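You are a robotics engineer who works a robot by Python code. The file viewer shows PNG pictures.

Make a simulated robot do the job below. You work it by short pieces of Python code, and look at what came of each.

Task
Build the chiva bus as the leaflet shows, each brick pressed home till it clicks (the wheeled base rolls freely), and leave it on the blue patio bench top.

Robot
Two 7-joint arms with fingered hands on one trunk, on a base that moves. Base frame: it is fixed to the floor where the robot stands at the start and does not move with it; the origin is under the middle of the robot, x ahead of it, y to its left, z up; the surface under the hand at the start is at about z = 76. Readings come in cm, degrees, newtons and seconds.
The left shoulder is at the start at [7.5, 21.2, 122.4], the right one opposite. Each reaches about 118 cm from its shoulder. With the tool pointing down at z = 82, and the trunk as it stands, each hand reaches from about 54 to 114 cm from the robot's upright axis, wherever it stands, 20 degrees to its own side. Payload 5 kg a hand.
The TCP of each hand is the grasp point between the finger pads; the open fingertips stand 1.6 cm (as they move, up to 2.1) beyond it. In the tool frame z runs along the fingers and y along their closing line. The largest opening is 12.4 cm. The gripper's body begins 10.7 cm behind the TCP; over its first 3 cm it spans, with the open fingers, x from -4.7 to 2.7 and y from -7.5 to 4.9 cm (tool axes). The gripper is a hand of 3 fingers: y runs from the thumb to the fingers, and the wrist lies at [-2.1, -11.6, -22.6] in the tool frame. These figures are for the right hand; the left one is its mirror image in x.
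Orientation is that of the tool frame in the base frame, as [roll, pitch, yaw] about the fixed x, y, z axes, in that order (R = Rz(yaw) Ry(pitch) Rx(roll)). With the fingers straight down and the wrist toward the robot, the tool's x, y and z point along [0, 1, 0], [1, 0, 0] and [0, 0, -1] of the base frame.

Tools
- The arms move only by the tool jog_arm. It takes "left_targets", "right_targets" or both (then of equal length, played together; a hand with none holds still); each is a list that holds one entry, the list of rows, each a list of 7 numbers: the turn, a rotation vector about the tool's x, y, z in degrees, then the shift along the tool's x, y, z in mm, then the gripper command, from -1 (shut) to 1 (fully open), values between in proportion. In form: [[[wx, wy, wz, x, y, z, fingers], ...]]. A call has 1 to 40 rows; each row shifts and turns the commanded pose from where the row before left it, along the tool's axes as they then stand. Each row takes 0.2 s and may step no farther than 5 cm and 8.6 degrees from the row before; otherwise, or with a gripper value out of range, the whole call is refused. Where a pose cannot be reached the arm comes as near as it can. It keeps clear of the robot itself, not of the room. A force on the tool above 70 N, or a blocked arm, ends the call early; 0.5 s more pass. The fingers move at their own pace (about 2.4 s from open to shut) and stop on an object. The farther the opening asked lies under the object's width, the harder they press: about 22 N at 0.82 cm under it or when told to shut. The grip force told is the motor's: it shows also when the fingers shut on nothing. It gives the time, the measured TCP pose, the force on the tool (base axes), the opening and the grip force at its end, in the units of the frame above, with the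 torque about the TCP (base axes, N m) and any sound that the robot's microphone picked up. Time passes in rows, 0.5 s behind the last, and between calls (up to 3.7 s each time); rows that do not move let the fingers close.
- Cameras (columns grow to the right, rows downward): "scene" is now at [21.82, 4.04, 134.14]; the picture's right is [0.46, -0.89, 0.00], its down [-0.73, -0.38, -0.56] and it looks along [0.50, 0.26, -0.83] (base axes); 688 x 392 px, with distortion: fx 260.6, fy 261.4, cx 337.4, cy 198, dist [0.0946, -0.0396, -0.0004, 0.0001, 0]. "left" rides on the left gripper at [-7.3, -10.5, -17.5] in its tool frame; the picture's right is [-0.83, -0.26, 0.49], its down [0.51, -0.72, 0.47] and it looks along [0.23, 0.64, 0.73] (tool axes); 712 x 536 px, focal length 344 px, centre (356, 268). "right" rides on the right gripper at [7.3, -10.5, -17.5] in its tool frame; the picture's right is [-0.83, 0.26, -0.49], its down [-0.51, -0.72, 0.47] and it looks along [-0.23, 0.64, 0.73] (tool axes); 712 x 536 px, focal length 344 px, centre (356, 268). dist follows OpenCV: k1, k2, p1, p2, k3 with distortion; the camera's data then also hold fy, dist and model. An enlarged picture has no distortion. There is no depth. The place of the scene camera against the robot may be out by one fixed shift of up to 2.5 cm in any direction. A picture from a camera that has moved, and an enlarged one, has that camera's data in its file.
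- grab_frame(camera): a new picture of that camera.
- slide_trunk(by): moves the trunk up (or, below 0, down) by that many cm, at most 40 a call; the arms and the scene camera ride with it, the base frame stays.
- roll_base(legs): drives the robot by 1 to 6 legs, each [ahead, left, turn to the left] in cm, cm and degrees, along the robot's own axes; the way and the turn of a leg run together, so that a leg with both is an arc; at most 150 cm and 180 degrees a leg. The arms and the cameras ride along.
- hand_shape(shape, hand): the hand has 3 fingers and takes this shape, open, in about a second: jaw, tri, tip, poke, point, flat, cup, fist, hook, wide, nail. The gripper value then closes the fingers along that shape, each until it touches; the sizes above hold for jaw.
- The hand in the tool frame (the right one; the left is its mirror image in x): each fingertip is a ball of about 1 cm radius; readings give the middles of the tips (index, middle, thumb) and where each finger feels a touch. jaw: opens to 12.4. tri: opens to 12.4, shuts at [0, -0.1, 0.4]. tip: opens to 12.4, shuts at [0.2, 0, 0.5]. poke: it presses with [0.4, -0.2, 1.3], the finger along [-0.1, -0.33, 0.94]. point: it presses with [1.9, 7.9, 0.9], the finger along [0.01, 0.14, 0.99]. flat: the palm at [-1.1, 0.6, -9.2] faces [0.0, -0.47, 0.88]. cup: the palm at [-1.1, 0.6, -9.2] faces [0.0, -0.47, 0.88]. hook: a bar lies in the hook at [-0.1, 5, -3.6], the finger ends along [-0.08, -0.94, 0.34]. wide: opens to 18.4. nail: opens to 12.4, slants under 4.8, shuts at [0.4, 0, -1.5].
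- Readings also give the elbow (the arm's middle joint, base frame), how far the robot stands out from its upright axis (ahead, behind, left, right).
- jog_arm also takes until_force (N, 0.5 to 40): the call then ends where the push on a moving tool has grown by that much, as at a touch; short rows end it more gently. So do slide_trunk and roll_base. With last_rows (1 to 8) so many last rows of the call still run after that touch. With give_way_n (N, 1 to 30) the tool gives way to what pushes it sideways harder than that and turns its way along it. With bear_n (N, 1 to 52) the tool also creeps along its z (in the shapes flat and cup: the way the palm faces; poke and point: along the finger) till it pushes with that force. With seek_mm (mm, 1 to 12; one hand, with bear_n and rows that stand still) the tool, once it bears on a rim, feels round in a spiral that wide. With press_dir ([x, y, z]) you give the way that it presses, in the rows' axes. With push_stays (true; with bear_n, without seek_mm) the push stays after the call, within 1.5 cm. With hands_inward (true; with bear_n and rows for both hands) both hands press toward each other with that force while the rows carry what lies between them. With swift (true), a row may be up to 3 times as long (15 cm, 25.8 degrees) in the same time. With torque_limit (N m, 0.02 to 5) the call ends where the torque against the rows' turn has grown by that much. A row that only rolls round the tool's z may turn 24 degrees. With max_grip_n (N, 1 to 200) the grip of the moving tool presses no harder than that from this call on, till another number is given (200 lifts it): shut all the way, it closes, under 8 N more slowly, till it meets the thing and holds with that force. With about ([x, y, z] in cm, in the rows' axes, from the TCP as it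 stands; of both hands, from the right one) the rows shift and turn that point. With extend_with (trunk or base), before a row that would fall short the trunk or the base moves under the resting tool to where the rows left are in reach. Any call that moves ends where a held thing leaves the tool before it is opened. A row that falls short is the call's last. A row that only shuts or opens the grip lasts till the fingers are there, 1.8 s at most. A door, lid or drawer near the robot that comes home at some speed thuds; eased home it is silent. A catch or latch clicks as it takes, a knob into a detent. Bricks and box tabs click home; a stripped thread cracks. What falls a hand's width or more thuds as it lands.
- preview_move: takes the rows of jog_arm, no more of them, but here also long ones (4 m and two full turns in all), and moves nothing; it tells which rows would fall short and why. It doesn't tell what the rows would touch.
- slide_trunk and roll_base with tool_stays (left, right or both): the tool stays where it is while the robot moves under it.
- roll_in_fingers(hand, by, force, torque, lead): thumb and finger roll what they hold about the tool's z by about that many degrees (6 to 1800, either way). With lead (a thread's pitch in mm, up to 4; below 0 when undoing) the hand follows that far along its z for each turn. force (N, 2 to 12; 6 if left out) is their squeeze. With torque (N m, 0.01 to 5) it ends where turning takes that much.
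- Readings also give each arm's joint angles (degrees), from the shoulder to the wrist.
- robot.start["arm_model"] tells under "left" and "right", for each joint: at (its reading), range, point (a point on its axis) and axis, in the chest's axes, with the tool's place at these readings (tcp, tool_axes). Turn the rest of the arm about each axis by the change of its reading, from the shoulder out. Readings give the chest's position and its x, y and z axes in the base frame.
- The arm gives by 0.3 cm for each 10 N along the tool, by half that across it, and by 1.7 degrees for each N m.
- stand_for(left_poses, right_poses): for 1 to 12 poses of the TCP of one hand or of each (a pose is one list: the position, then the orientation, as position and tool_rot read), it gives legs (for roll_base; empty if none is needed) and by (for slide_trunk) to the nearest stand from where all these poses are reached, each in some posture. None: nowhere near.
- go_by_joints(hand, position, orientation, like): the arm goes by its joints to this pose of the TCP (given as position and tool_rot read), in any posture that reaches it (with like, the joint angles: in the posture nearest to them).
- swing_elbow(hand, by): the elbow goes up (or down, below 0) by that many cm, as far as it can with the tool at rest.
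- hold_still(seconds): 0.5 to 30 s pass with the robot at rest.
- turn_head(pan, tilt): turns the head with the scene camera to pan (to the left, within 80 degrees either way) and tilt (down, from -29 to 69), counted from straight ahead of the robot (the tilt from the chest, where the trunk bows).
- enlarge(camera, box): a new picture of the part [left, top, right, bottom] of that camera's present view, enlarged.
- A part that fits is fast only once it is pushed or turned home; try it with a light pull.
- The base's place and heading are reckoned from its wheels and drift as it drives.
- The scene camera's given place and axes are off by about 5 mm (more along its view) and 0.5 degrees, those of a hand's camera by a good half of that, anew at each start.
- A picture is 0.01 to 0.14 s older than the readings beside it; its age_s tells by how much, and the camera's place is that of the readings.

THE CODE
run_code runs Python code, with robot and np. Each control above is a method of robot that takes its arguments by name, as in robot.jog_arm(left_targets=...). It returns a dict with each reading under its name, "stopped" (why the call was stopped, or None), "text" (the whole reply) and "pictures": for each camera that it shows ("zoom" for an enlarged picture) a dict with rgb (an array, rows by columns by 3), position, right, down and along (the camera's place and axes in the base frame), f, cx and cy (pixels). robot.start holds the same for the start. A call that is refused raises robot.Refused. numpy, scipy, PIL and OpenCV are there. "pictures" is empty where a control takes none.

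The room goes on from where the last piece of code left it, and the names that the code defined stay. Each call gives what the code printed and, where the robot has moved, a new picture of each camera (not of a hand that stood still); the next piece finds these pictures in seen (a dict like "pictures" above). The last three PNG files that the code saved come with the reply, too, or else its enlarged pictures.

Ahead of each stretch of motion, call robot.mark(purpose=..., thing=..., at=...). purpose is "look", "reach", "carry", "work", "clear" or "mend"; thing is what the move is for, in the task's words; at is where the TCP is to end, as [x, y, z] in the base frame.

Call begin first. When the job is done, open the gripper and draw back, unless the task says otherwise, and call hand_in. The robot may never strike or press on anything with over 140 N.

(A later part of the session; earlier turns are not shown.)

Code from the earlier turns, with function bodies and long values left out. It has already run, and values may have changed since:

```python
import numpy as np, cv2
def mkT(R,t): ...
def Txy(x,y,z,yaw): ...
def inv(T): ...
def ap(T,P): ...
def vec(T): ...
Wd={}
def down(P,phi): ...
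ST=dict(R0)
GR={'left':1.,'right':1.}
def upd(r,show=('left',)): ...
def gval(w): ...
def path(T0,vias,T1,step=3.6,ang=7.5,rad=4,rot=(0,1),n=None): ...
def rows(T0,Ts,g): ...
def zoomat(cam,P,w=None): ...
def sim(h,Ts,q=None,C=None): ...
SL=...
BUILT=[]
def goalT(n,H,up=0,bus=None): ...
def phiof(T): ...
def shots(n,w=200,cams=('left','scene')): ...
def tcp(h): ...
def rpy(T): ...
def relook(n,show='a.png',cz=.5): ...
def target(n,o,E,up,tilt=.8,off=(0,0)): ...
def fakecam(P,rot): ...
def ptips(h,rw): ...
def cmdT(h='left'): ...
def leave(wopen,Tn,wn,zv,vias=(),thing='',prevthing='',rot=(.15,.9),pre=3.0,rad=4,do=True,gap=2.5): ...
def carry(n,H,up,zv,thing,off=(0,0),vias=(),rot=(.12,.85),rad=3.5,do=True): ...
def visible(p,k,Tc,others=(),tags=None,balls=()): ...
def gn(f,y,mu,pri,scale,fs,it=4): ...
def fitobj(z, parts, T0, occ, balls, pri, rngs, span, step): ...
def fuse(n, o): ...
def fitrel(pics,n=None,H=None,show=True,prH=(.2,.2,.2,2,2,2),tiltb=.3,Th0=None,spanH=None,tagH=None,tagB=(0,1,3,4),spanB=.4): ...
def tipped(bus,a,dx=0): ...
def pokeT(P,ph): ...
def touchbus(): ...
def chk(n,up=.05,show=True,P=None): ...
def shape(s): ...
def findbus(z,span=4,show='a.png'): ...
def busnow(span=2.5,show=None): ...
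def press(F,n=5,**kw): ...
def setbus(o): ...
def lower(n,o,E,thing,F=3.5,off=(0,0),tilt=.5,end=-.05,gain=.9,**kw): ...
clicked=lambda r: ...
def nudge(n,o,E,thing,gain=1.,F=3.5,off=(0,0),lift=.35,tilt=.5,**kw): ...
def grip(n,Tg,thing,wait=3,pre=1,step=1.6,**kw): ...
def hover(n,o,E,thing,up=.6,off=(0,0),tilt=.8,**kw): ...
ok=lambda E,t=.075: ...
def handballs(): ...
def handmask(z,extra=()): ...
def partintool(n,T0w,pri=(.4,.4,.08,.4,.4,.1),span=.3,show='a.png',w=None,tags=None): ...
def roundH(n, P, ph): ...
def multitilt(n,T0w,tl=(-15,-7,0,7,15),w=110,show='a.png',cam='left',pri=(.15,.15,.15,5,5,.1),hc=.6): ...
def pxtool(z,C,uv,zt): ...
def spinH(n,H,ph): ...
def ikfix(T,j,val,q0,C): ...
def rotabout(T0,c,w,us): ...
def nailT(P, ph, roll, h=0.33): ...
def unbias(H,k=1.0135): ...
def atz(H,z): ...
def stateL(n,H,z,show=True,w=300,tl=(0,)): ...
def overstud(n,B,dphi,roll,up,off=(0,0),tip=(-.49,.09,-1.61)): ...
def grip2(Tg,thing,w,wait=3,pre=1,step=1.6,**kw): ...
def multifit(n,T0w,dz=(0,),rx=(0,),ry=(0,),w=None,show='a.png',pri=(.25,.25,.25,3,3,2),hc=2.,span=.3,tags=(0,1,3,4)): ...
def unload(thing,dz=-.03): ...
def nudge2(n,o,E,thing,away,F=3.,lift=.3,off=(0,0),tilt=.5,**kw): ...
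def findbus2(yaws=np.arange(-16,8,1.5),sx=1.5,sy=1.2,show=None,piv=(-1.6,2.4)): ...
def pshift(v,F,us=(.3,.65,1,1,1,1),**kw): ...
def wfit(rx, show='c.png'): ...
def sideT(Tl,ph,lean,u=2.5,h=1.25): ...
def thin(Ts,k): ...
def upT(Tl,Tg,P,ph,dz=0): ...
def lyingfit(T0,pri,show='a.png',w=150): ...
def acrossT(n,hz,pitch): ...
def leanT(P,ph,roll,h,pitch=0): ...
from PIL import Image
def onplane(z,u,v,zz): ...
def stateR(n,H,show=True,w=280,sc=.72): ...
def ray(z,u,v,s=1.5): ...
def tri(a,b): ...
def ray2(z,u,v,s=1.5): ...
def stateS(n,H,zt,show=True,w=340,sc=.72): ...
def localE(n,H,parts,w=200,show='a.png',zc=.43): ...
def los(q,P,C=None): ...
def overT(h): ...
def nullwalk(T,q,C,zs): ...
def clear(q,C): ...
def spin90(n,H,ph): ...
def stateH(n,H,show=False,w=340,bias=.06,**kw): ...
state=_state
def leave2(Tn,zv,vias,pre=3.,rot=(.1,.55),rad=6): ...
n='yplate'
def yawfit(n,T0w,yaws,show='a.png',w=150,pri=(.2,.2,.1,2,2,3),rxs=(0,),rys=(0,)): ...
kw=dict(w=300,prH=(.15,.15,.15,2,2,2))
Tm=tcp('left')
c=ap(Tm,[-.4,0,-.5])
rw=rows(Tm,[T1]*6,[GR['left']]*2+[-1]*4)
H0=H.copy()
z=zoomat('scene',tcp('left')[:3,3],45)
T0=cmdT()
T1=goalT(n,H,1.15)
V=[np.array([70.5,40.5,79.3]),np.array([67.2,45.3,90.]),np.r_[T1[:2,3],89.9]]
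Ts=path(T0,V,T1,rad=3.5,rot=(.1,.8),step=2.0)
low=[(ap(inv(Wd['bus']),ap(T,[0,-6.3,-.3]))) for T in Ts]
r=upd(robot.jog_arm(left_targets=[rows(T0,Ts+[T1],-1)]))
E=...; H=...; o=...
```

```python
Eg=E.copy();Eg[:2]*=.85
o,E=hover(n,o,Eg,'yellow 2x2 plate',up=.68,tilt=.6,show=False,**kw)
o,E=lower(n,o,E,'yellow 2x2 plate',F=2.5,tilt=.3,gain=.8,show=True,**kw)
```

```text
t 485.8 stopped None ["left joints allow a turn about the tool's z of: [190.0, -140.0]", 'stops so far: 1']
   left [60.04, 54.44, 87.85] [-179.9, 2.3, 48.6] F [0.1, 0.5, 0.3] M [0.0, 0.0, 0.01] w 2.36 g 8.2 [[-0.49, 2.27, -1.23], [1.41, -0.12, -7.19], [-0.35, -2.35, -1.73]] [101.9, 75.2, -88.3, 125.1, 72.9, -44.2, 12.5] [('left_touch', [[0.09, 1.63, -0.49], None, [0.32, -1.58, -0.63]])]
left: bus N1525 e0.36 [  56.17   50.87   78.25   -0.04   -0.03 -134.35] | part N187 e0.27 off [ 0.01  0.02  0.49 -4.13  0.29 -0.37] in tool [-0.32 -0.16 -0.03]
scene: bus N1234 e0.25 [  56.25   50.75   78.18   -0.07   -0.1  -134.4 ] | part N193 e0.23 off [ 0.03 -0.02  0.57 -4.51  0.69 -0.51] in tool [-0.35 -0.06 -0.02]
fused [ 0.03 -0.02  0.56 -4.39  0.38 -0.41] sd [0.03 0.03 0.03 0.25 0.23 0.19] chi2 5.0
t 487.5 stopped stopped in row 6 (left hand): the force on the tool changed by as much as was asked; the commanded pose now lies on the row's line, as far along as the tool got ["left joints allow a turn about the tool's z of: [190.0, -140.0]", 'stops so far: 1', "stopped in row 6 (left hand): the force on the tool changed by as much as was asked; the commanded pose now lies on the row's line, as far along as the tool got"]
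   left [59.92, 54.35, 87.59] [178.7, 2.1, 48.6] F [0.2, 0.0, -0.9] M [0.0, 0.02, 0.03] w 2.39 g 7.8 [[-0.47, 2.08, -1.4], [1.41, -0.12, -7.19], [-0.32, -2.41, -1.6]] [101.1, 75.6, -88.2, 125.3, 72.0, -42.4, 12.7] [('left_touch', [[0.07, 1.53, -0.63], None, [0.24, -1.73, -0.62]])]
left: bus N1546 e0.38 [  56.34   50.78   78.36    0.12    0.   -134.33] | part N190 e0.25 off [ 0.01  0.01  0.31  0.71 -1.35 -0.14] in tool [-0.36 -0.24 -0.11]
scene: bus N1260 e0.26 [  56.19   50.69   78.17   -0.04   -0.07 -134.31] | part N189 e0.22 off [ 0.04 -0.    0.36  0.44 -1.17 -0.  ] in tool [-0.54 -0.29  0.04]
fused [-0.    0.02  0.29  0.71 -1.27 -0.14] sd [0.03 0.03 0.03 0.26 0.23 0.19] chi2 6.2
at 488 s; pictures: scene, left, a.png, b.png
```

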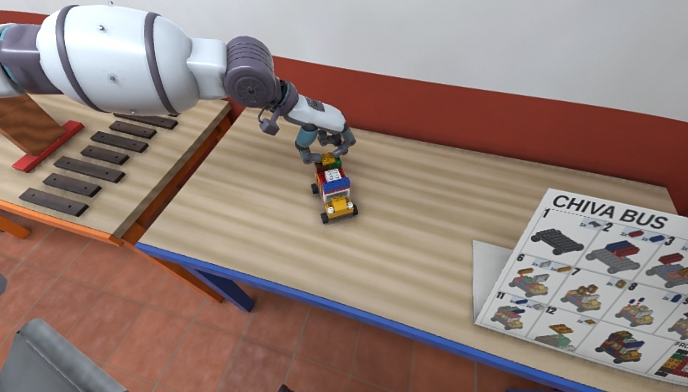

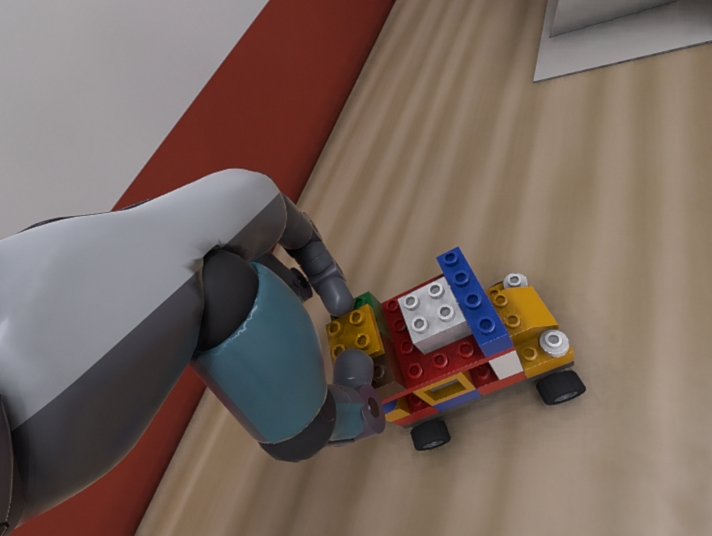

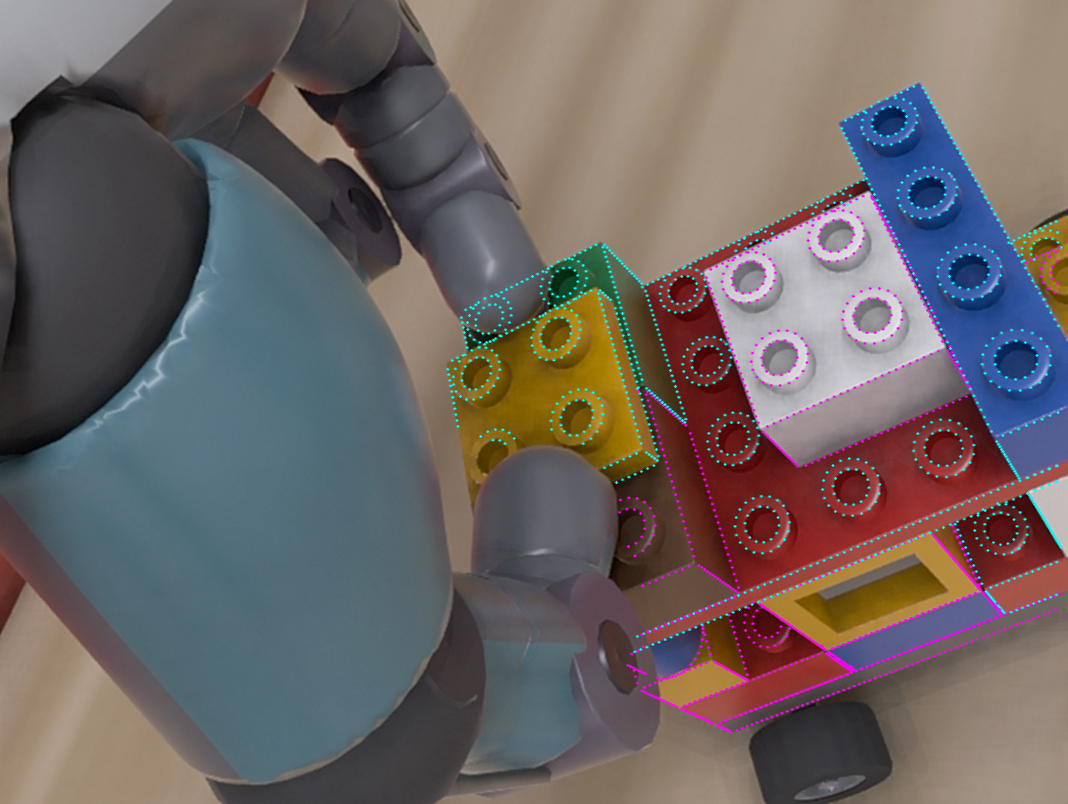

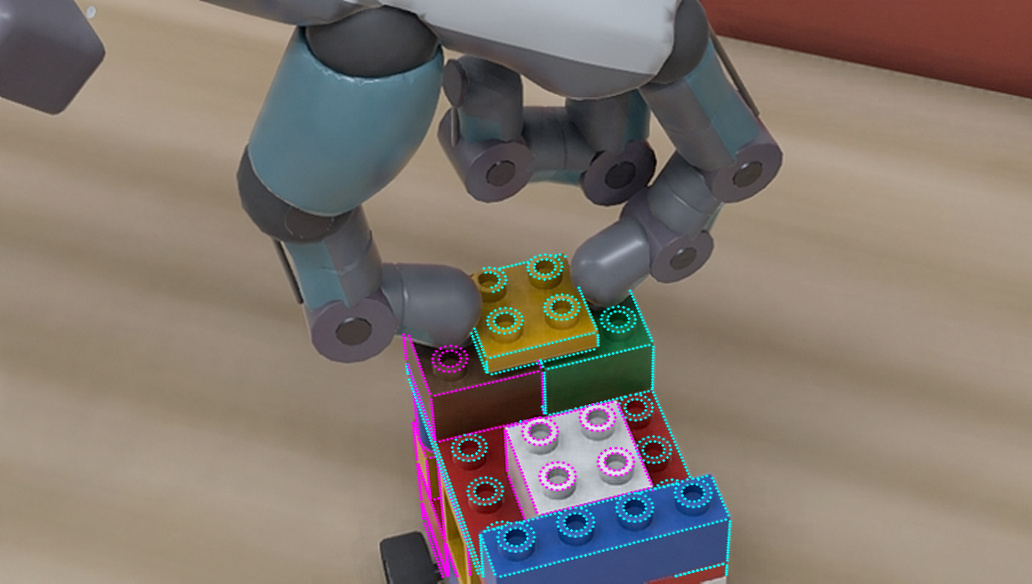

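```python
setbus(o)
Tm=tcp('left');T1=Tm.copy();T1[2,3]+=.1;T2=down(Tm[:3,3]+[0,0,1.45],phiof(Tm));T15=Tm.copy();T15[2,3]+=.8
g=gval(3.1)
robot.mark(purpose='reach',thing='yellow 2x2 plate',at=[float(a) for a in T2[:3,3]-[0,0,.6]])
rw=rows(Tm,[Tm,T15,T2,T2,T2],[g,g,g,g,-1]);GR['left']=-1.
r=upd(robot.jog_arm(left_targets=[rw],max_grip_n=10))
o2=fitrel(shots(n,300),n,o[0]['H'],Th0=Wd['bus']@Txy(0,0,.3,0)@SL[n],tagH=(0,1,3,4),show=True,prH=(.2,.2,.2,2,2,2));E=fuse(n,o2)
```

```text
t 490.9 stopped None ["left joints allow a turn about the tool's z of: [200.0, -140.0]", 'stops so far: 1']
   left [59.96, 54.36, 89.12] [179.6, 0.2, 48.6] F [0.2, 0.1, -0.6] M [-0.01, 0.0, 0.0] w 0.0 g 3.9 [[-0.57, 0.65, -1.28], [1.32, -0.5, -5.66], [-0.17, -0.95, -1.59]] [102.2, 75.5, -87.2, 126.5, 70.8, -45.5, 13.9] []
left: bus N1689 e0.40 [  56.27   50.79   78.3    -0.01    0.08 -134.34] | part N131 e0.28 off [ 0.    0.04  0.3   1.66 -1.28 -0.21] in tool [-0.38 -0.2   1.39]
scene: bus N1320 e0.24 [  56.19   50.7    78.18   -0.07   -0.06 -134.33] | part N164 e0.27 off [ 0.1   0.02  0.35  1.76 -2.86 -0.72] in tool [-0.57 -0.21  1.47]
fused [ 0.02  0.04  0.3   1.72 -1.78 -0.34] sd [0.03 0.03 0.04 0.3  0.45 0.22] chi2 6.4
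at 491 s; pictures: scene, left, a.png, b.png
```

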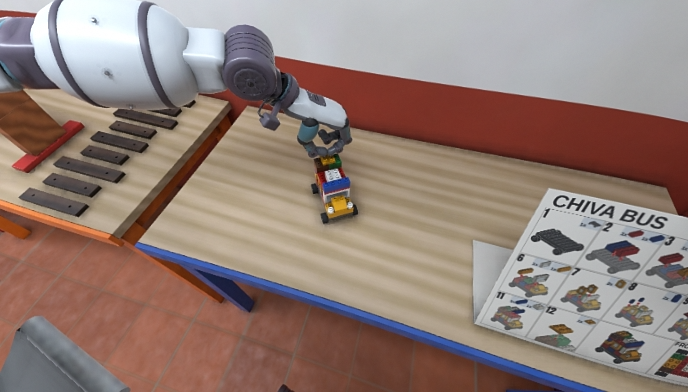

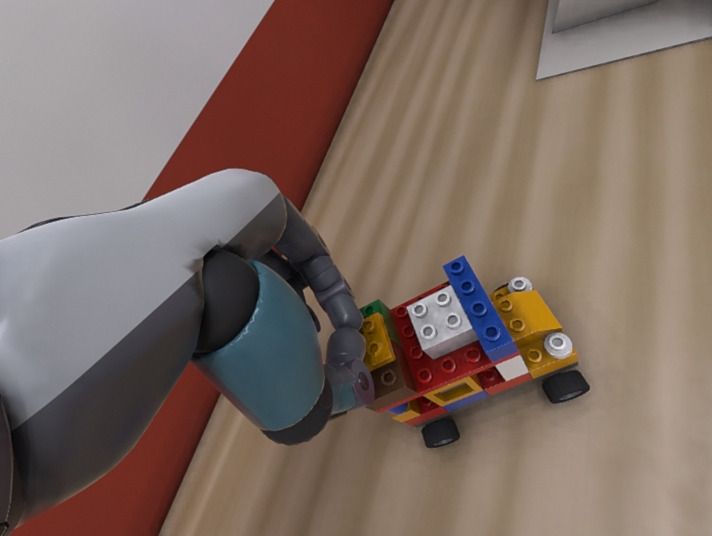

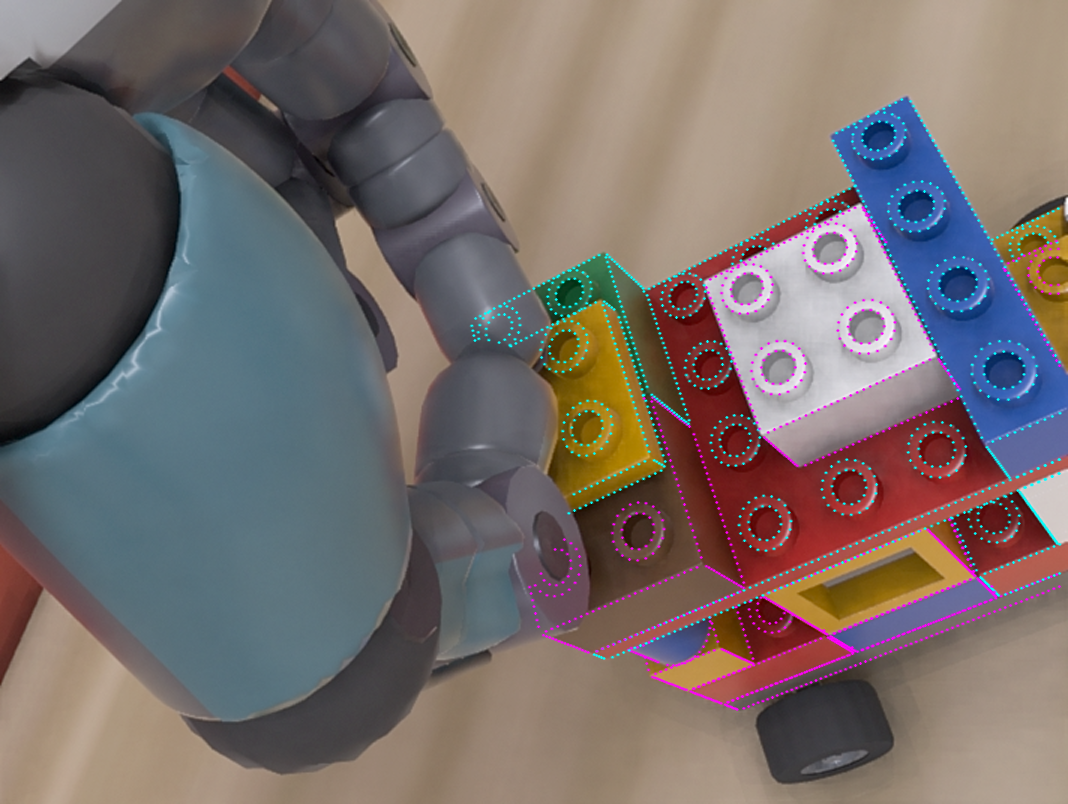

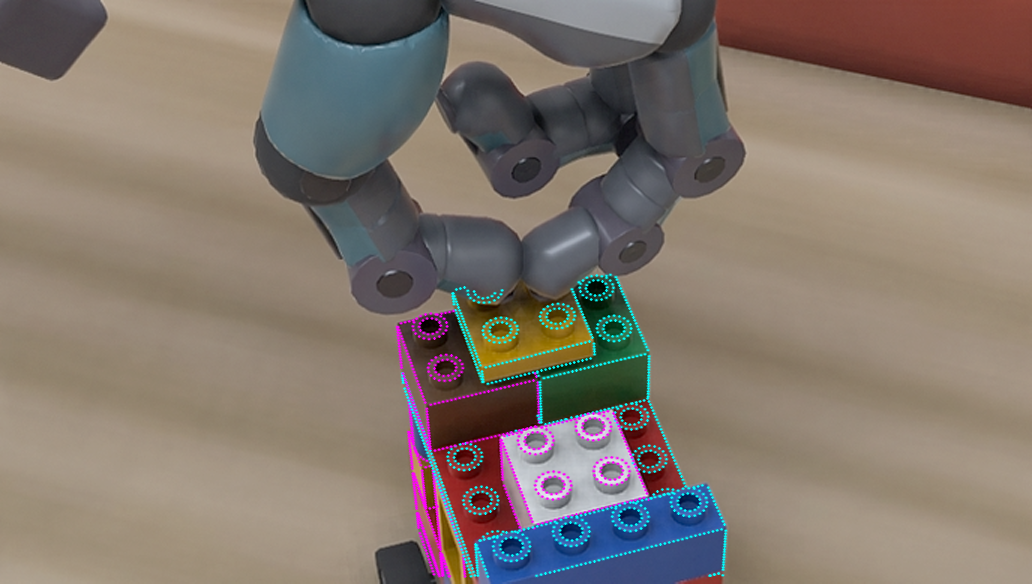

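```python
print(tcp('left')); print(cmdT()); print(GR, n)
```

```text
[[ 0.66  0.75  0.   60.04]
 [ 0.75 -0.66 -0.   54.35]
 [-0.    0.01 -1.   89.28]
 [ 0.    0.    0.    1.  ]]
  cmd-meas [-0.06  0.08 -0.12] [ 0.13 -0.11 -0.14] 6
[[ 0.66  0.75 -0.   59.98]
 [ 0.75 -0.66 -0.   54.43]
 [-0.    0.   -1.   89.16]
 [ 0.    0.    0.    1.  ]]
{'left': -1.0, 'right': 1.0} yplate
at 491 s; pictures: scene
```

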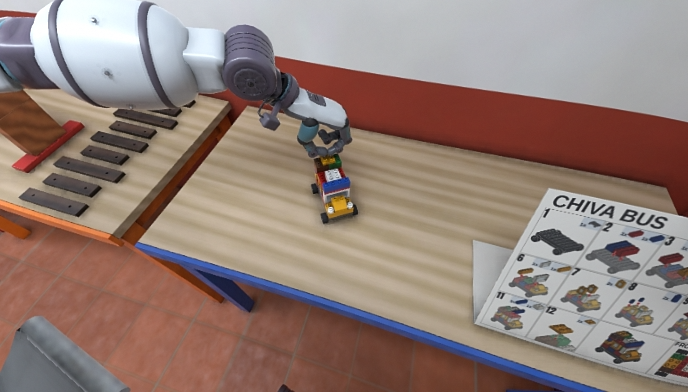

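```python
setbus(o2)
print(Wd['bus'])
tp=np.array(ST['left_fingertips'],float);print(tp)
Tm=tcp('left')
print(ST.get('text'))
Bi=inv(Wd['bus'])
for p in tp:
    q=Tm@np.r_[p,1] if np.abs(p).max()<20 else np.r_[p,1]
    print(Bi@q)
print(SL[n])
for c in ('left','scene'):
    z=zoomat(c,(Wd['bus']@SL[n])[:3,3],260)
    from PIL import Image
    Image.fromarray(z['rgb']).save(c+'_z.png')
```

```text
[[-0.7   0.72  0.   56.27]
 [-0.72 -0.7  -0.   50.79]
 [-0.    0.    1.   78.13]
 [ 0.    0.    0.    1.  ]]
[[-0.57  0.65 -1.28]
 [ 1.32 -0.5  -5.66]
 [-0.17 -0.95 -1.59]]
time: 490.9
left_position: [59.96, 54.36, 89.12]
left_tool_rot: [179.6, 0.2, 48.6]
left_force: [0.2, 0.1, -0.6]
left_mean force: [0.08, -0.01, 0.01]
left_torque: [-0.01, 0.0, 0.0]
left_gripper_width: 0.0
left_grip_force: 3.9
left_shape: nail
left_fingertips: [[-0.57, 0.65, -1.28], [1.32, -0.5, -5.66], [-0.17, -0.95, -1.59]]
left_joint angles: [102.2, 75.5, -87.2, 126.5, 70.8, -45.5, 13.9]
left_elbow: [22.59, 95.81, 118.47]
right_position: [55.91, -3.81, 108.85]
right_tool_rot: [180.0, 0.0, 90.2]
right_force: [-0.2, 0.8, 0.1]
right_mean force: [-0.1, -0.26, -0.08]
right_torque: [0.0, 0.0, 0.0]
right_gripper_width: 12.35
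right_grip_force: 0.1
right_shape: jaw
right_fingertips: [[0.92, 7.16, 0.41], [-1.59, 7.15, 0.46], [0.03, -7.26, 0.2]]
right_joint angles: [95.7, 83.4, -51.6, 138.1, 70.3, -80.5, 54.2]
right_elbow: [17.0, -39.34, 121.41]
left joints allow a turn about the tool's z of: [200.0, -140.0]
trunk travel left (down, up): [-41.9, 14.4]
robot x, y, heading: [0.35, 28.86, 0.2]
stands out: [65.3, 26.4, 74.7, 76.8]
chest position: [6.37, 28.99, 123.41]
chest axes: [[0.8803, 0.0033, -0.4745], [-0.0037, 1.0, 0.0], [0.4745, 0.0018, 0.8803]]
head pan, tilt: [27.6, 55.8]
stops so far: 1
[-4.64  0.88 12.43  1.  ]
[-6.48 -0.38 16.8   1.  ]
[-4.96 -0.74 12.74  1.  ]
[[ 1.    0.    0.   -4.8 ]
 [ 0.    1.    0.    0.  ]
 [ 0.    0.    1.    9.28]
 [ 0.    0.    0.    1.  ]]
at 491 s; pictures: left_z.png, scene_z.png
```

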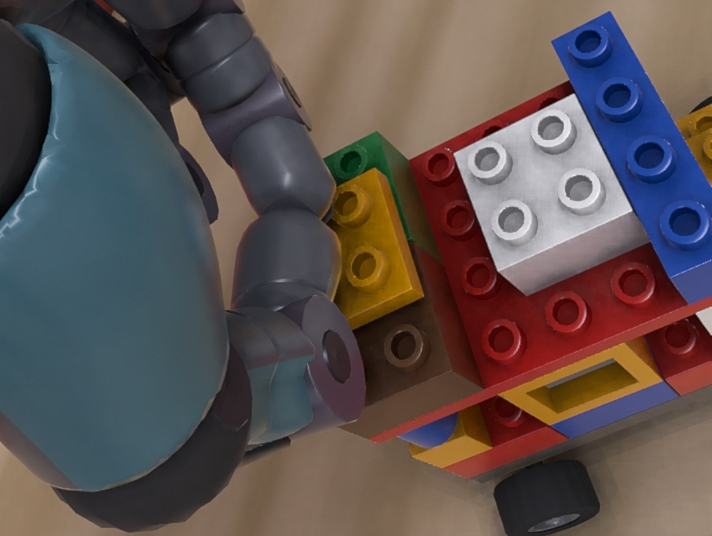

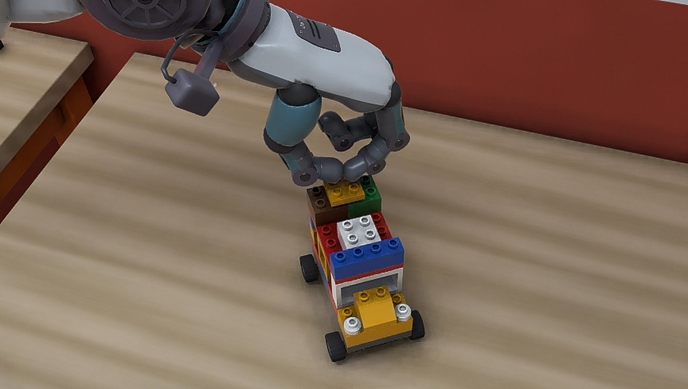

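```python
Tm=cmdT()
tgt=Tm[:3,3]+Wd['bus'][:3,:3]@[0.08,0,0]+[0,0,-1.1]
robot.mark(purpose='work',thing='yellow 2x2 plate',at=[float(a) for a in tgt])
Ts=path(Tm,[],mkT(Tm[:3,:3],tgt),n=4)
r=upd(robot.jog_arm(left_targets=[rows(Tm,Ts,GR['left'])],until_force=2.5))
print(r['stopped'],clicked(r),r['left_position'],r['left_force'])
if not clicked(r):
    r=press(16,5);print(r['stopped'],clicked(r),r['left_position'],r.get('left_mean force'))
print(r['text'][:1200])
```

```text
cmd-meas [-0.06  0.08 -0.12] [ 0.13 -0.11 -0.14] 6
t 492.3 stopped stopped in row 4 (left hand): the force on the tool changed by as much as was asked; the commanded pose now lies on the row's line, as far along as the tool got ["left joints allow a turn about the tool's z of: [190.0, -140.0]", 'stops so far: 1', "stopped in row 4 (left hand): the force on the tool changed by as much as was asked; the commanded pose now lies on the row's line, as far along as the tool got"]
   left [60.01, 54.39, 88.36] [179.6, 0.2, 48.6] F [-0.3, 0.2, 0.6] M [0.02, 0.03, 0.03] w 0.0 g 10.1 [[-0.71, 0.41, -1.52], [1.19, -0.39, -6.99], [-0.21, -0.9, -1.69]] [101.4, 75.3, -87.3, 126.3, 70.0, -44.9, 14.1] []
stopped in row 4 (left hand): the force on the tool changed by as much as was asked; the commanded pose now lies on the row's line, as far along as the tool got False [60.01, 54.39, 88.36] [-0.3, 0.2, 0.6]
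t 493.5 stopped None ["left joints allow a turn about the tool's z of: [190.0, -140.0]", 'stops so far: 1']
   left [59.99, 54.39, 87.89] [179.4, 0.3, 48.6] F [-1.3, 0.6, 15.5] M [-0.09, 0.04, 0.04] w 0.0 g 10.4 [[-0.73, 0.48, -1.53], [1.16, -0.32, -7.09], [-0.18, -0.95, -1.85]] [100.6, 75.2, -87.3, 126.0, 69.5, -44.1, 14.1] []
None False [59.99, 54.39, 87.89] [-0.37, 0.4, 10.24]
time: 493.5
left_position: [59.99, 54.39, 87.89]
left_tool_rot: [179.4, 0.3, 48.6]
left_force: [-1.3, 0.6, 15.5]
left_mean force: [-0.37, 0.4, 10.24]
left_torque: [-0.09, 0.04, 0.04]
left_gripper_width: 0.0
left_grip_force: 10.4
left_shape: nail
left_fingertips: [[-0.73, 0.48, -1.53], [1.16, -0.32, -7.09], [-0.18, -0.95, -1.85]]
left_joint angles: [100.6, 75.2, -87.3, 126.0, 69.5, -44.1, 14.1]
left_elbow: [22.6, 95.61, 117.67]
right_position: [55.69, -3.89, 108.99]
right_tool_rot: [180.0, 0.0, 90.2]
right_force: [1.0, 0.4, 0.8]
right_mean force: [-0.06, -0.17, -0.01]
right_torque: [-0.01, -0.02, 0.0]
right_gripper_width: 12.35
right_grip_force: 0.1
right_shape: jaw
right_fingertips: [[0.92, 7.16, 0.41], [-1.59, 7.15, 0.46], [0.03, -7.26, 0.2]]
right_joint angles: [95.7, 83.4, -51.6, 138.1, 70.3, -80.5, 54.2]
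right_elbow: [17.0, -39.34, 121.41]
left joints allow a turn about the tool's z of: [190.0, -140.0]
trunk travel left (down, up): [-41.9, 14.4]
robot x, y, heading: [0.35, 28.86, 0.2]
stands out: [65.2, 26.5, 74.6, 76.8]
chest position: [6.18, 29.0, 123.37]
chest axes: [[0.8808, 0.0035, -0.4735], [-0.0038, 1.0, 0.0004], [0.4735, 0.0015, 0.8808]]
head pan, tilt: [27.6, 55.8]
sto
at 494 s; pictures: scene, left
```

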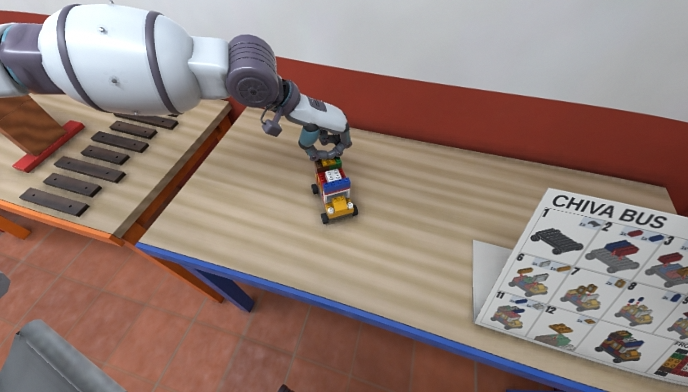

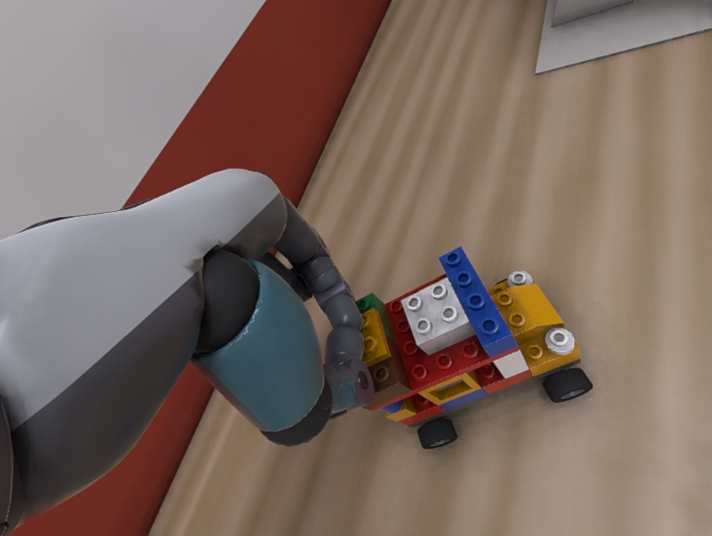

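```python
o3=fitrel(shots(n,300),n,o2[0]['H'],Th0=Wd['bus']@Txy(0,0,.2,0)@SL[n],tagH=(0,1,3,4),show=True,prH=(.2,.2,.2,2,2,2));E=fuse(n,o3)
print(E)
print(o3[0]['bus'])
```

```text
left: bus N1558 e0.37 [  56.23   50.7    78.22   -0.01   -0.04 -134.25] | part N115 e0.20 off [-0.    0.02  0.08  0.02  1.32 -0.56] in tool [-0.46 -0.34  0.39]
scene: bus N1242 e0.25 [  56.08   50.58   78.16   -0.08   -0.1  -134.33] | part N123 e0.39 off [ 0.01  0.02  0.08 -0.26 -1.75 -1.22] in tool [-0.64 -0.35  0.46]
fused [-0.01  0.01  0.11 -0.16  0.99 -0.6 ] sd [0.03 0.03 0.04 0.3  0.46 0.22] chi2 22.8
[-0.01  0.01  0.11 -0.16  0.99 -0.6 ]
[[-0.7   0.72 -0.   56.21]
 [-0.72 -0.7  -0.   50.69]
 [-0.   -0.    1.   78.21]
 [ 0.    0.    0.    1.  ]]
at 494 s; pictures: a.png, b.png
```

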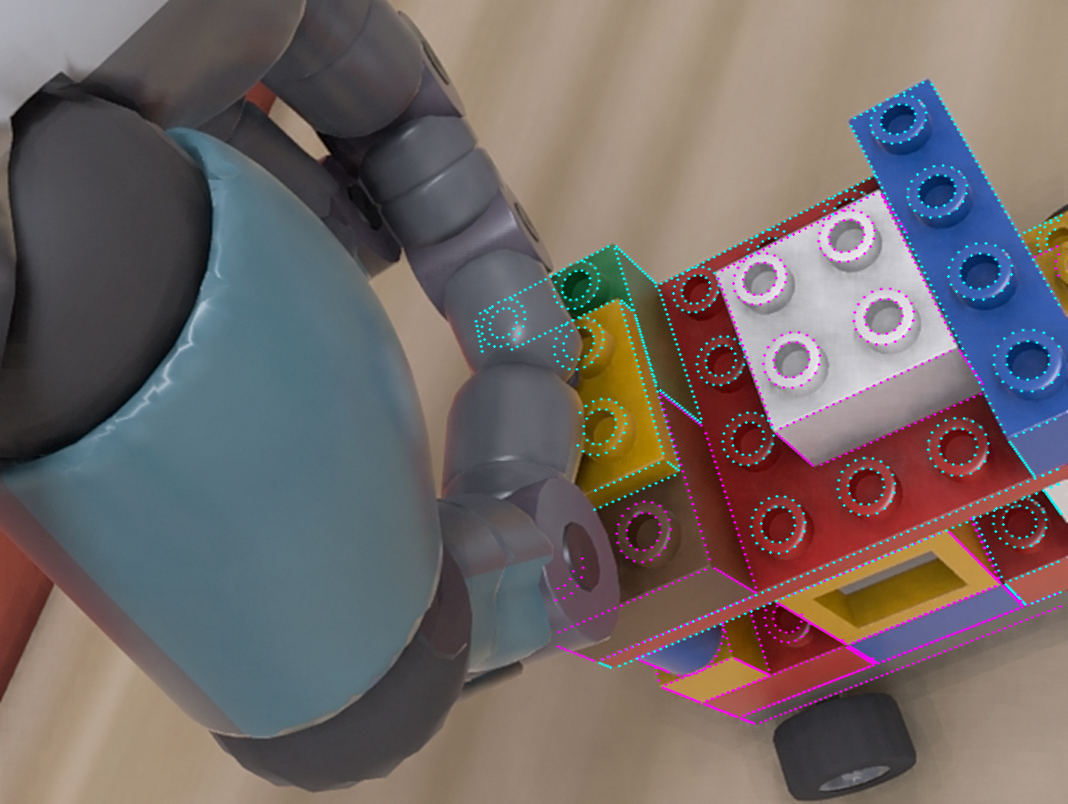

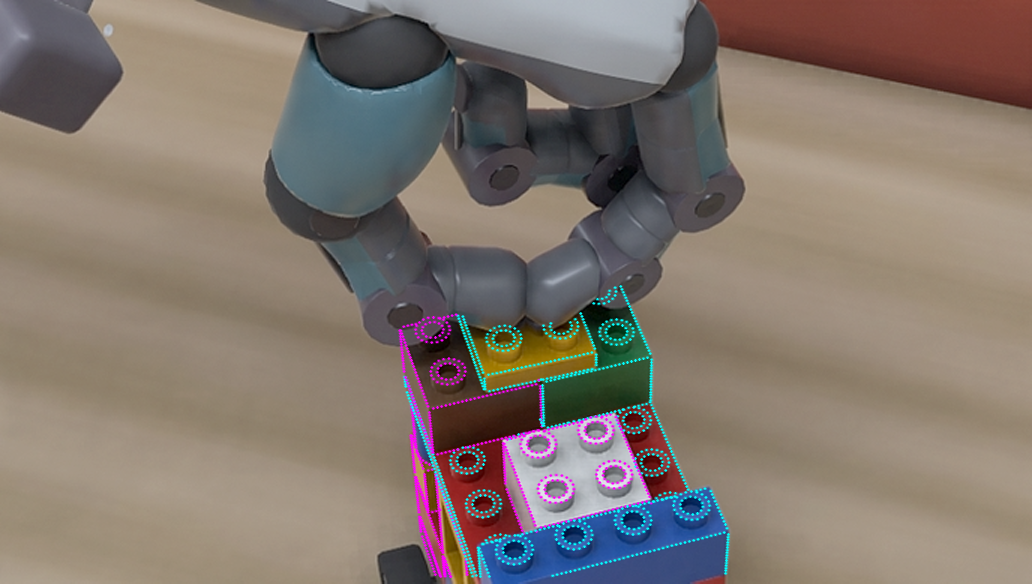

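```python
robot.mark(purpose='work',thing='yellow 2x2 plate',at=[60.0,54.4,87.7])
r=press(22,6);print(r['stopped'],clicked(r),r['left_position'],r.get('left_mean force'))
print([l for l in r['text'].split('\n') if 'click' in l or 'sound' in l or 'heard' in l])
```

```text
t 494.9 stopped None ["left joints allow a turn about the tool's z of: [190.0, -140.0]", 'heard: click', 'stops so far: 1']
   left [59.97, 54.2, 87.94] [178.9, 0.4, 48.5] F [-2.5, 0.5, 20.8] M [-0.18, 0.04, 0.0] w 0.0 g 9.8 [[-0.66, 0.4, -1.75], [1.16, -0.32, -7.09], [-0.18, -0.95, -1.85]] [100.4, 75.2, -87.2, 125.9, 69.4, -43.7, 14.1] [('left_touch', [[-0.8, 0.3, -1.05], None, None])]
None True [59.97, 54.2, 87.94] [-1.23, 1.07, 20.51]
['heard: click']
at 495 s; pictures: scene
```

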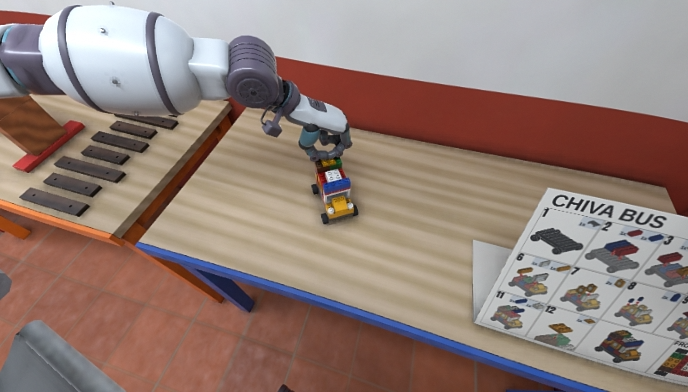

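```python
o4=fitrel(shots(n,300),n,o3[0]['H'],Th0=Wd['bus']@Txy(0,0,.1,0)@SL[n],tagH=(0,1,3,4),show=True,prH=(.2,.2,.2,2,2,2));E=fuse(n,o4)
print(E)
```

```text
left: bus N1567 e0.37 [  56.15   50.8    78.27   -0.03    0.06 -134.29] | part N120 e0.24 off [-0.02  0.04  0.02  1.14  1.53 -0.59] in tool [-0.46 -0.36  0.38]
scene: bus N1225 e0.26 [  56.03   50.54   78.17   -0.09   -0.1  -134.37] | part N138 e0.25 off [-0.05  0.07 -0.1   1.48 -0.63 -1.5 ] in tool [-0.67 -0.23  0.62]
fused [-0.01  0.04  0.02  1.14  1.38 -0.68] sd [0.03 0.03 0.04 0.3  0.45 0.22] chi2 9.6
[-0.01  0.04  0.02  1.14  1.38 -0.68]
at 495 s; pictures: a.png, b.png
```

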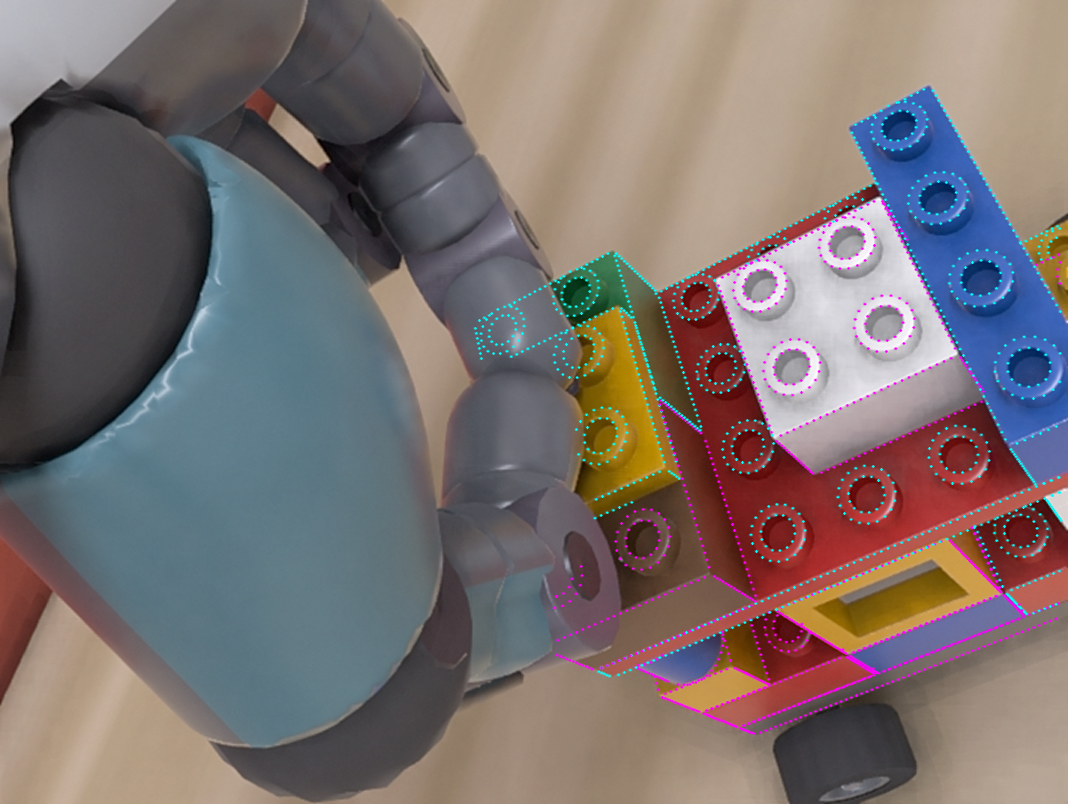

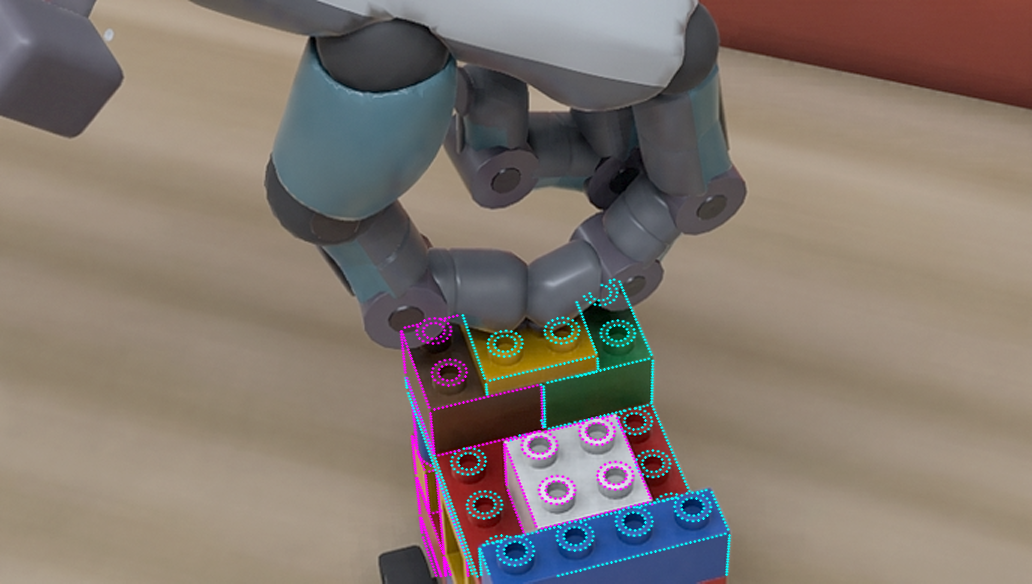

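```python
BUILT.append(n);setbus(o4)
T0=cmdT();Tm=tcp('left')
end=np.array([55.0,57.0,102.0])
Ts=path(T0,[[Tm[0,3],Tm[1,3],96.0]],mkT(T0[:3,:3],end),step=2.6,rad=3)
rw=rows(T0,Ts,-1.0)
for T_,w_ in zip(Ts,rw):
    if T_[2,3]>93.5: w_[-1]=1.0
rw+= [[0,0,0,0,0,0,1.0]]
print(np.round(rw,1))
print(robot.preview_move(left_targets=[rw])['text'][:600])
```

```text
cmd-meas [-0.14  0.04 -1.16] [ 0.62  0.06 -0.11] 6
[[  0.    0.    0.    0.    0.2  -9.6  -1. ]
 [  0.    0.    0.    0.1   0.4 -19.1  -1. ]
 [  0.    0.    0.    0.1   0.5 -23.9  -1. ]
 [  0.    0.    0.   -0.2  -0.8 -23.9   1. ]
 [  0.    0.    0.   -1.9  -7.8 -22.4   1. ]
 [  0.    0.    0.   -3.5 -14.3 -18.7   1. ]
 [  0.    0.    0.   -3.9 -16.  -17.3   1. ]
 [  0.    0.    0.   -2.6 -10.7 -11.5   1. ]
 [  0.    0.    0.   -1.3  -5.3  -5.8   1. ]
 [  0.    0.    0.    0.    0.    0.    1. ]]
every row is in reach
left fingertips at the last pose, as now bent (base frame): [[54.9, 56.2, 103.7], [55.6, 58.1, 109.1], [54.2, 57.5, 103.8]]
at 495 s; pictures: scene
```

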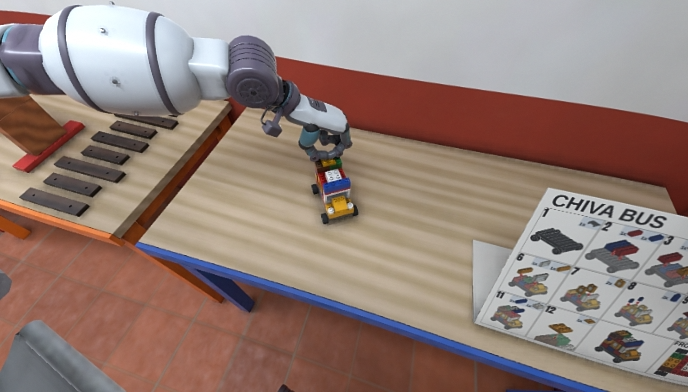

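```python
robot.mark(purpose='clear',thing='chiva bus',at=[float(a) for a in end])
r=upd(robot.jog_arm(left_targets=[[[float(a) for a in w_] for w_ in rw]]));GR['left']=1.0
print(r['stopped'],[l for l in r['text'].split('\n') if 'heard' in l],r['left_gripper_width'])
```

```text
t 497.2 stopped None ["left joints allow a turn about the tool's z of: [200.0, -140.0]", 'stops so far: 1']
   left [54.92, 56.84, 102.06] [179.5, 0.2, 48.6] F [-0.3, -0.3, -0.6] M [-0.01, -0.01, -0.04] w 11.6 g 0.1 [[-0.01, 7.09, 0.26], [1.21, -0.51, -5.73], [-0.09, -7.13, 0.19]] [108.2, 84.1, -76.3, 133.9, 86.0, -56.3, 9.7] []
None [] 11.6
at 497 s; pictures: scene, left
```

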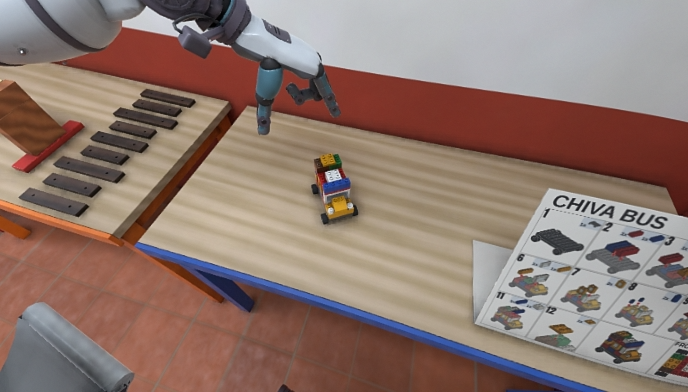

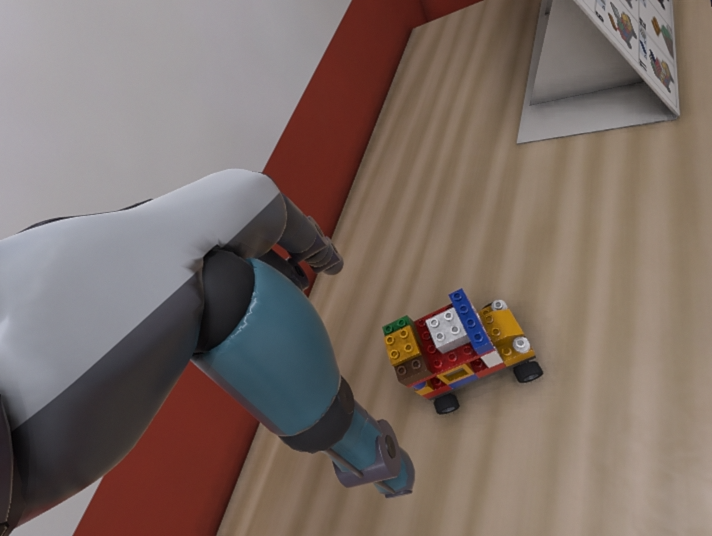

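```python
from PIL import Image
P=Wd['bus'][:3,3]+[0,0,4.5]
a=zoomat('left',P,200);b=zoomat('scene',P,125)
Image.fromarray(a['rgb']).save('fa.png');Image.fromarray(b['rgb']).save('fb.png')
z=robot.enlarge(camera='scene',box=[470,240,688,392])['pictures']['zoom']
Image.fromarray(z['rgb']).resize((1376,int(1376*z['rgb'].shape[0]/z['rgb'].shape[1])),Image.LANCZOS).save('fc.png')
BUILT.remove('yplate')
try:
    o5=fitrel(shots('yplate',200),'yplate',o4[0]['H'],Th0=Wd['bus']@Txy(0,0,.1,0)@SL['yplate'],tagH=(0,1,3,4),show=False,prH=(20,20,20,5,5,5))
except Exception as e: print(e)
BUILT.append('yplate')
```

```text
left: bus N2137 e0.35 [  56.26   50.75   78.3     0.02    0.03 -134.21] | part N254 e0.17 off [-0.01  0.05 -0.05  1.12 -0.21 -0.32] in tool [ 0.94  5.14 14.62]
scene: bus N1347 e0.24 [  56.08   50.58   78.17   -0.07   -0.05 -134.35] | part N243 e0.17 off [ 0.11 -0.02  0.12  0.02 -0.11 -0.2 ] in tool [ 0.59  5.07 14.58]
at 500 s; pictures: fa.png, fb.png, fc.png
```

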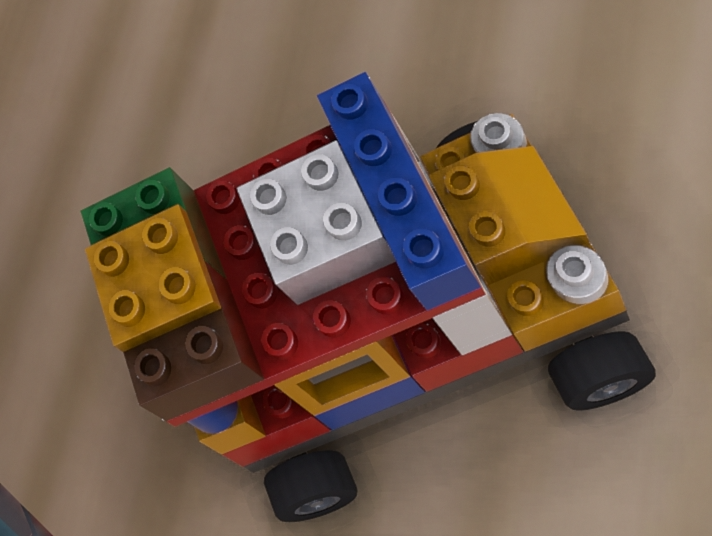

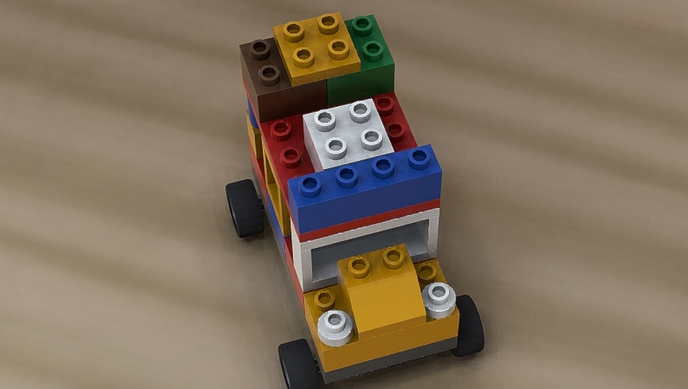

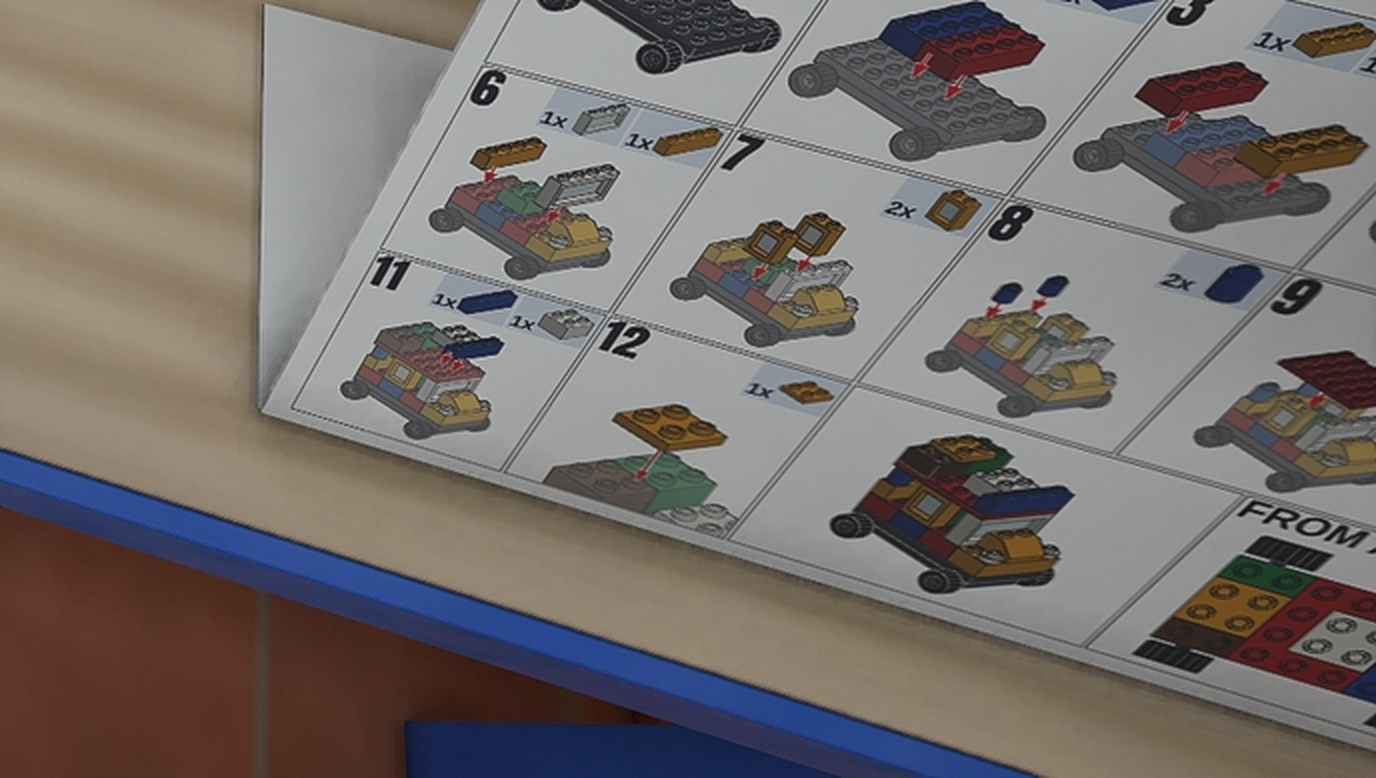

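Request:
hand_in()

```text
Handed in.
```

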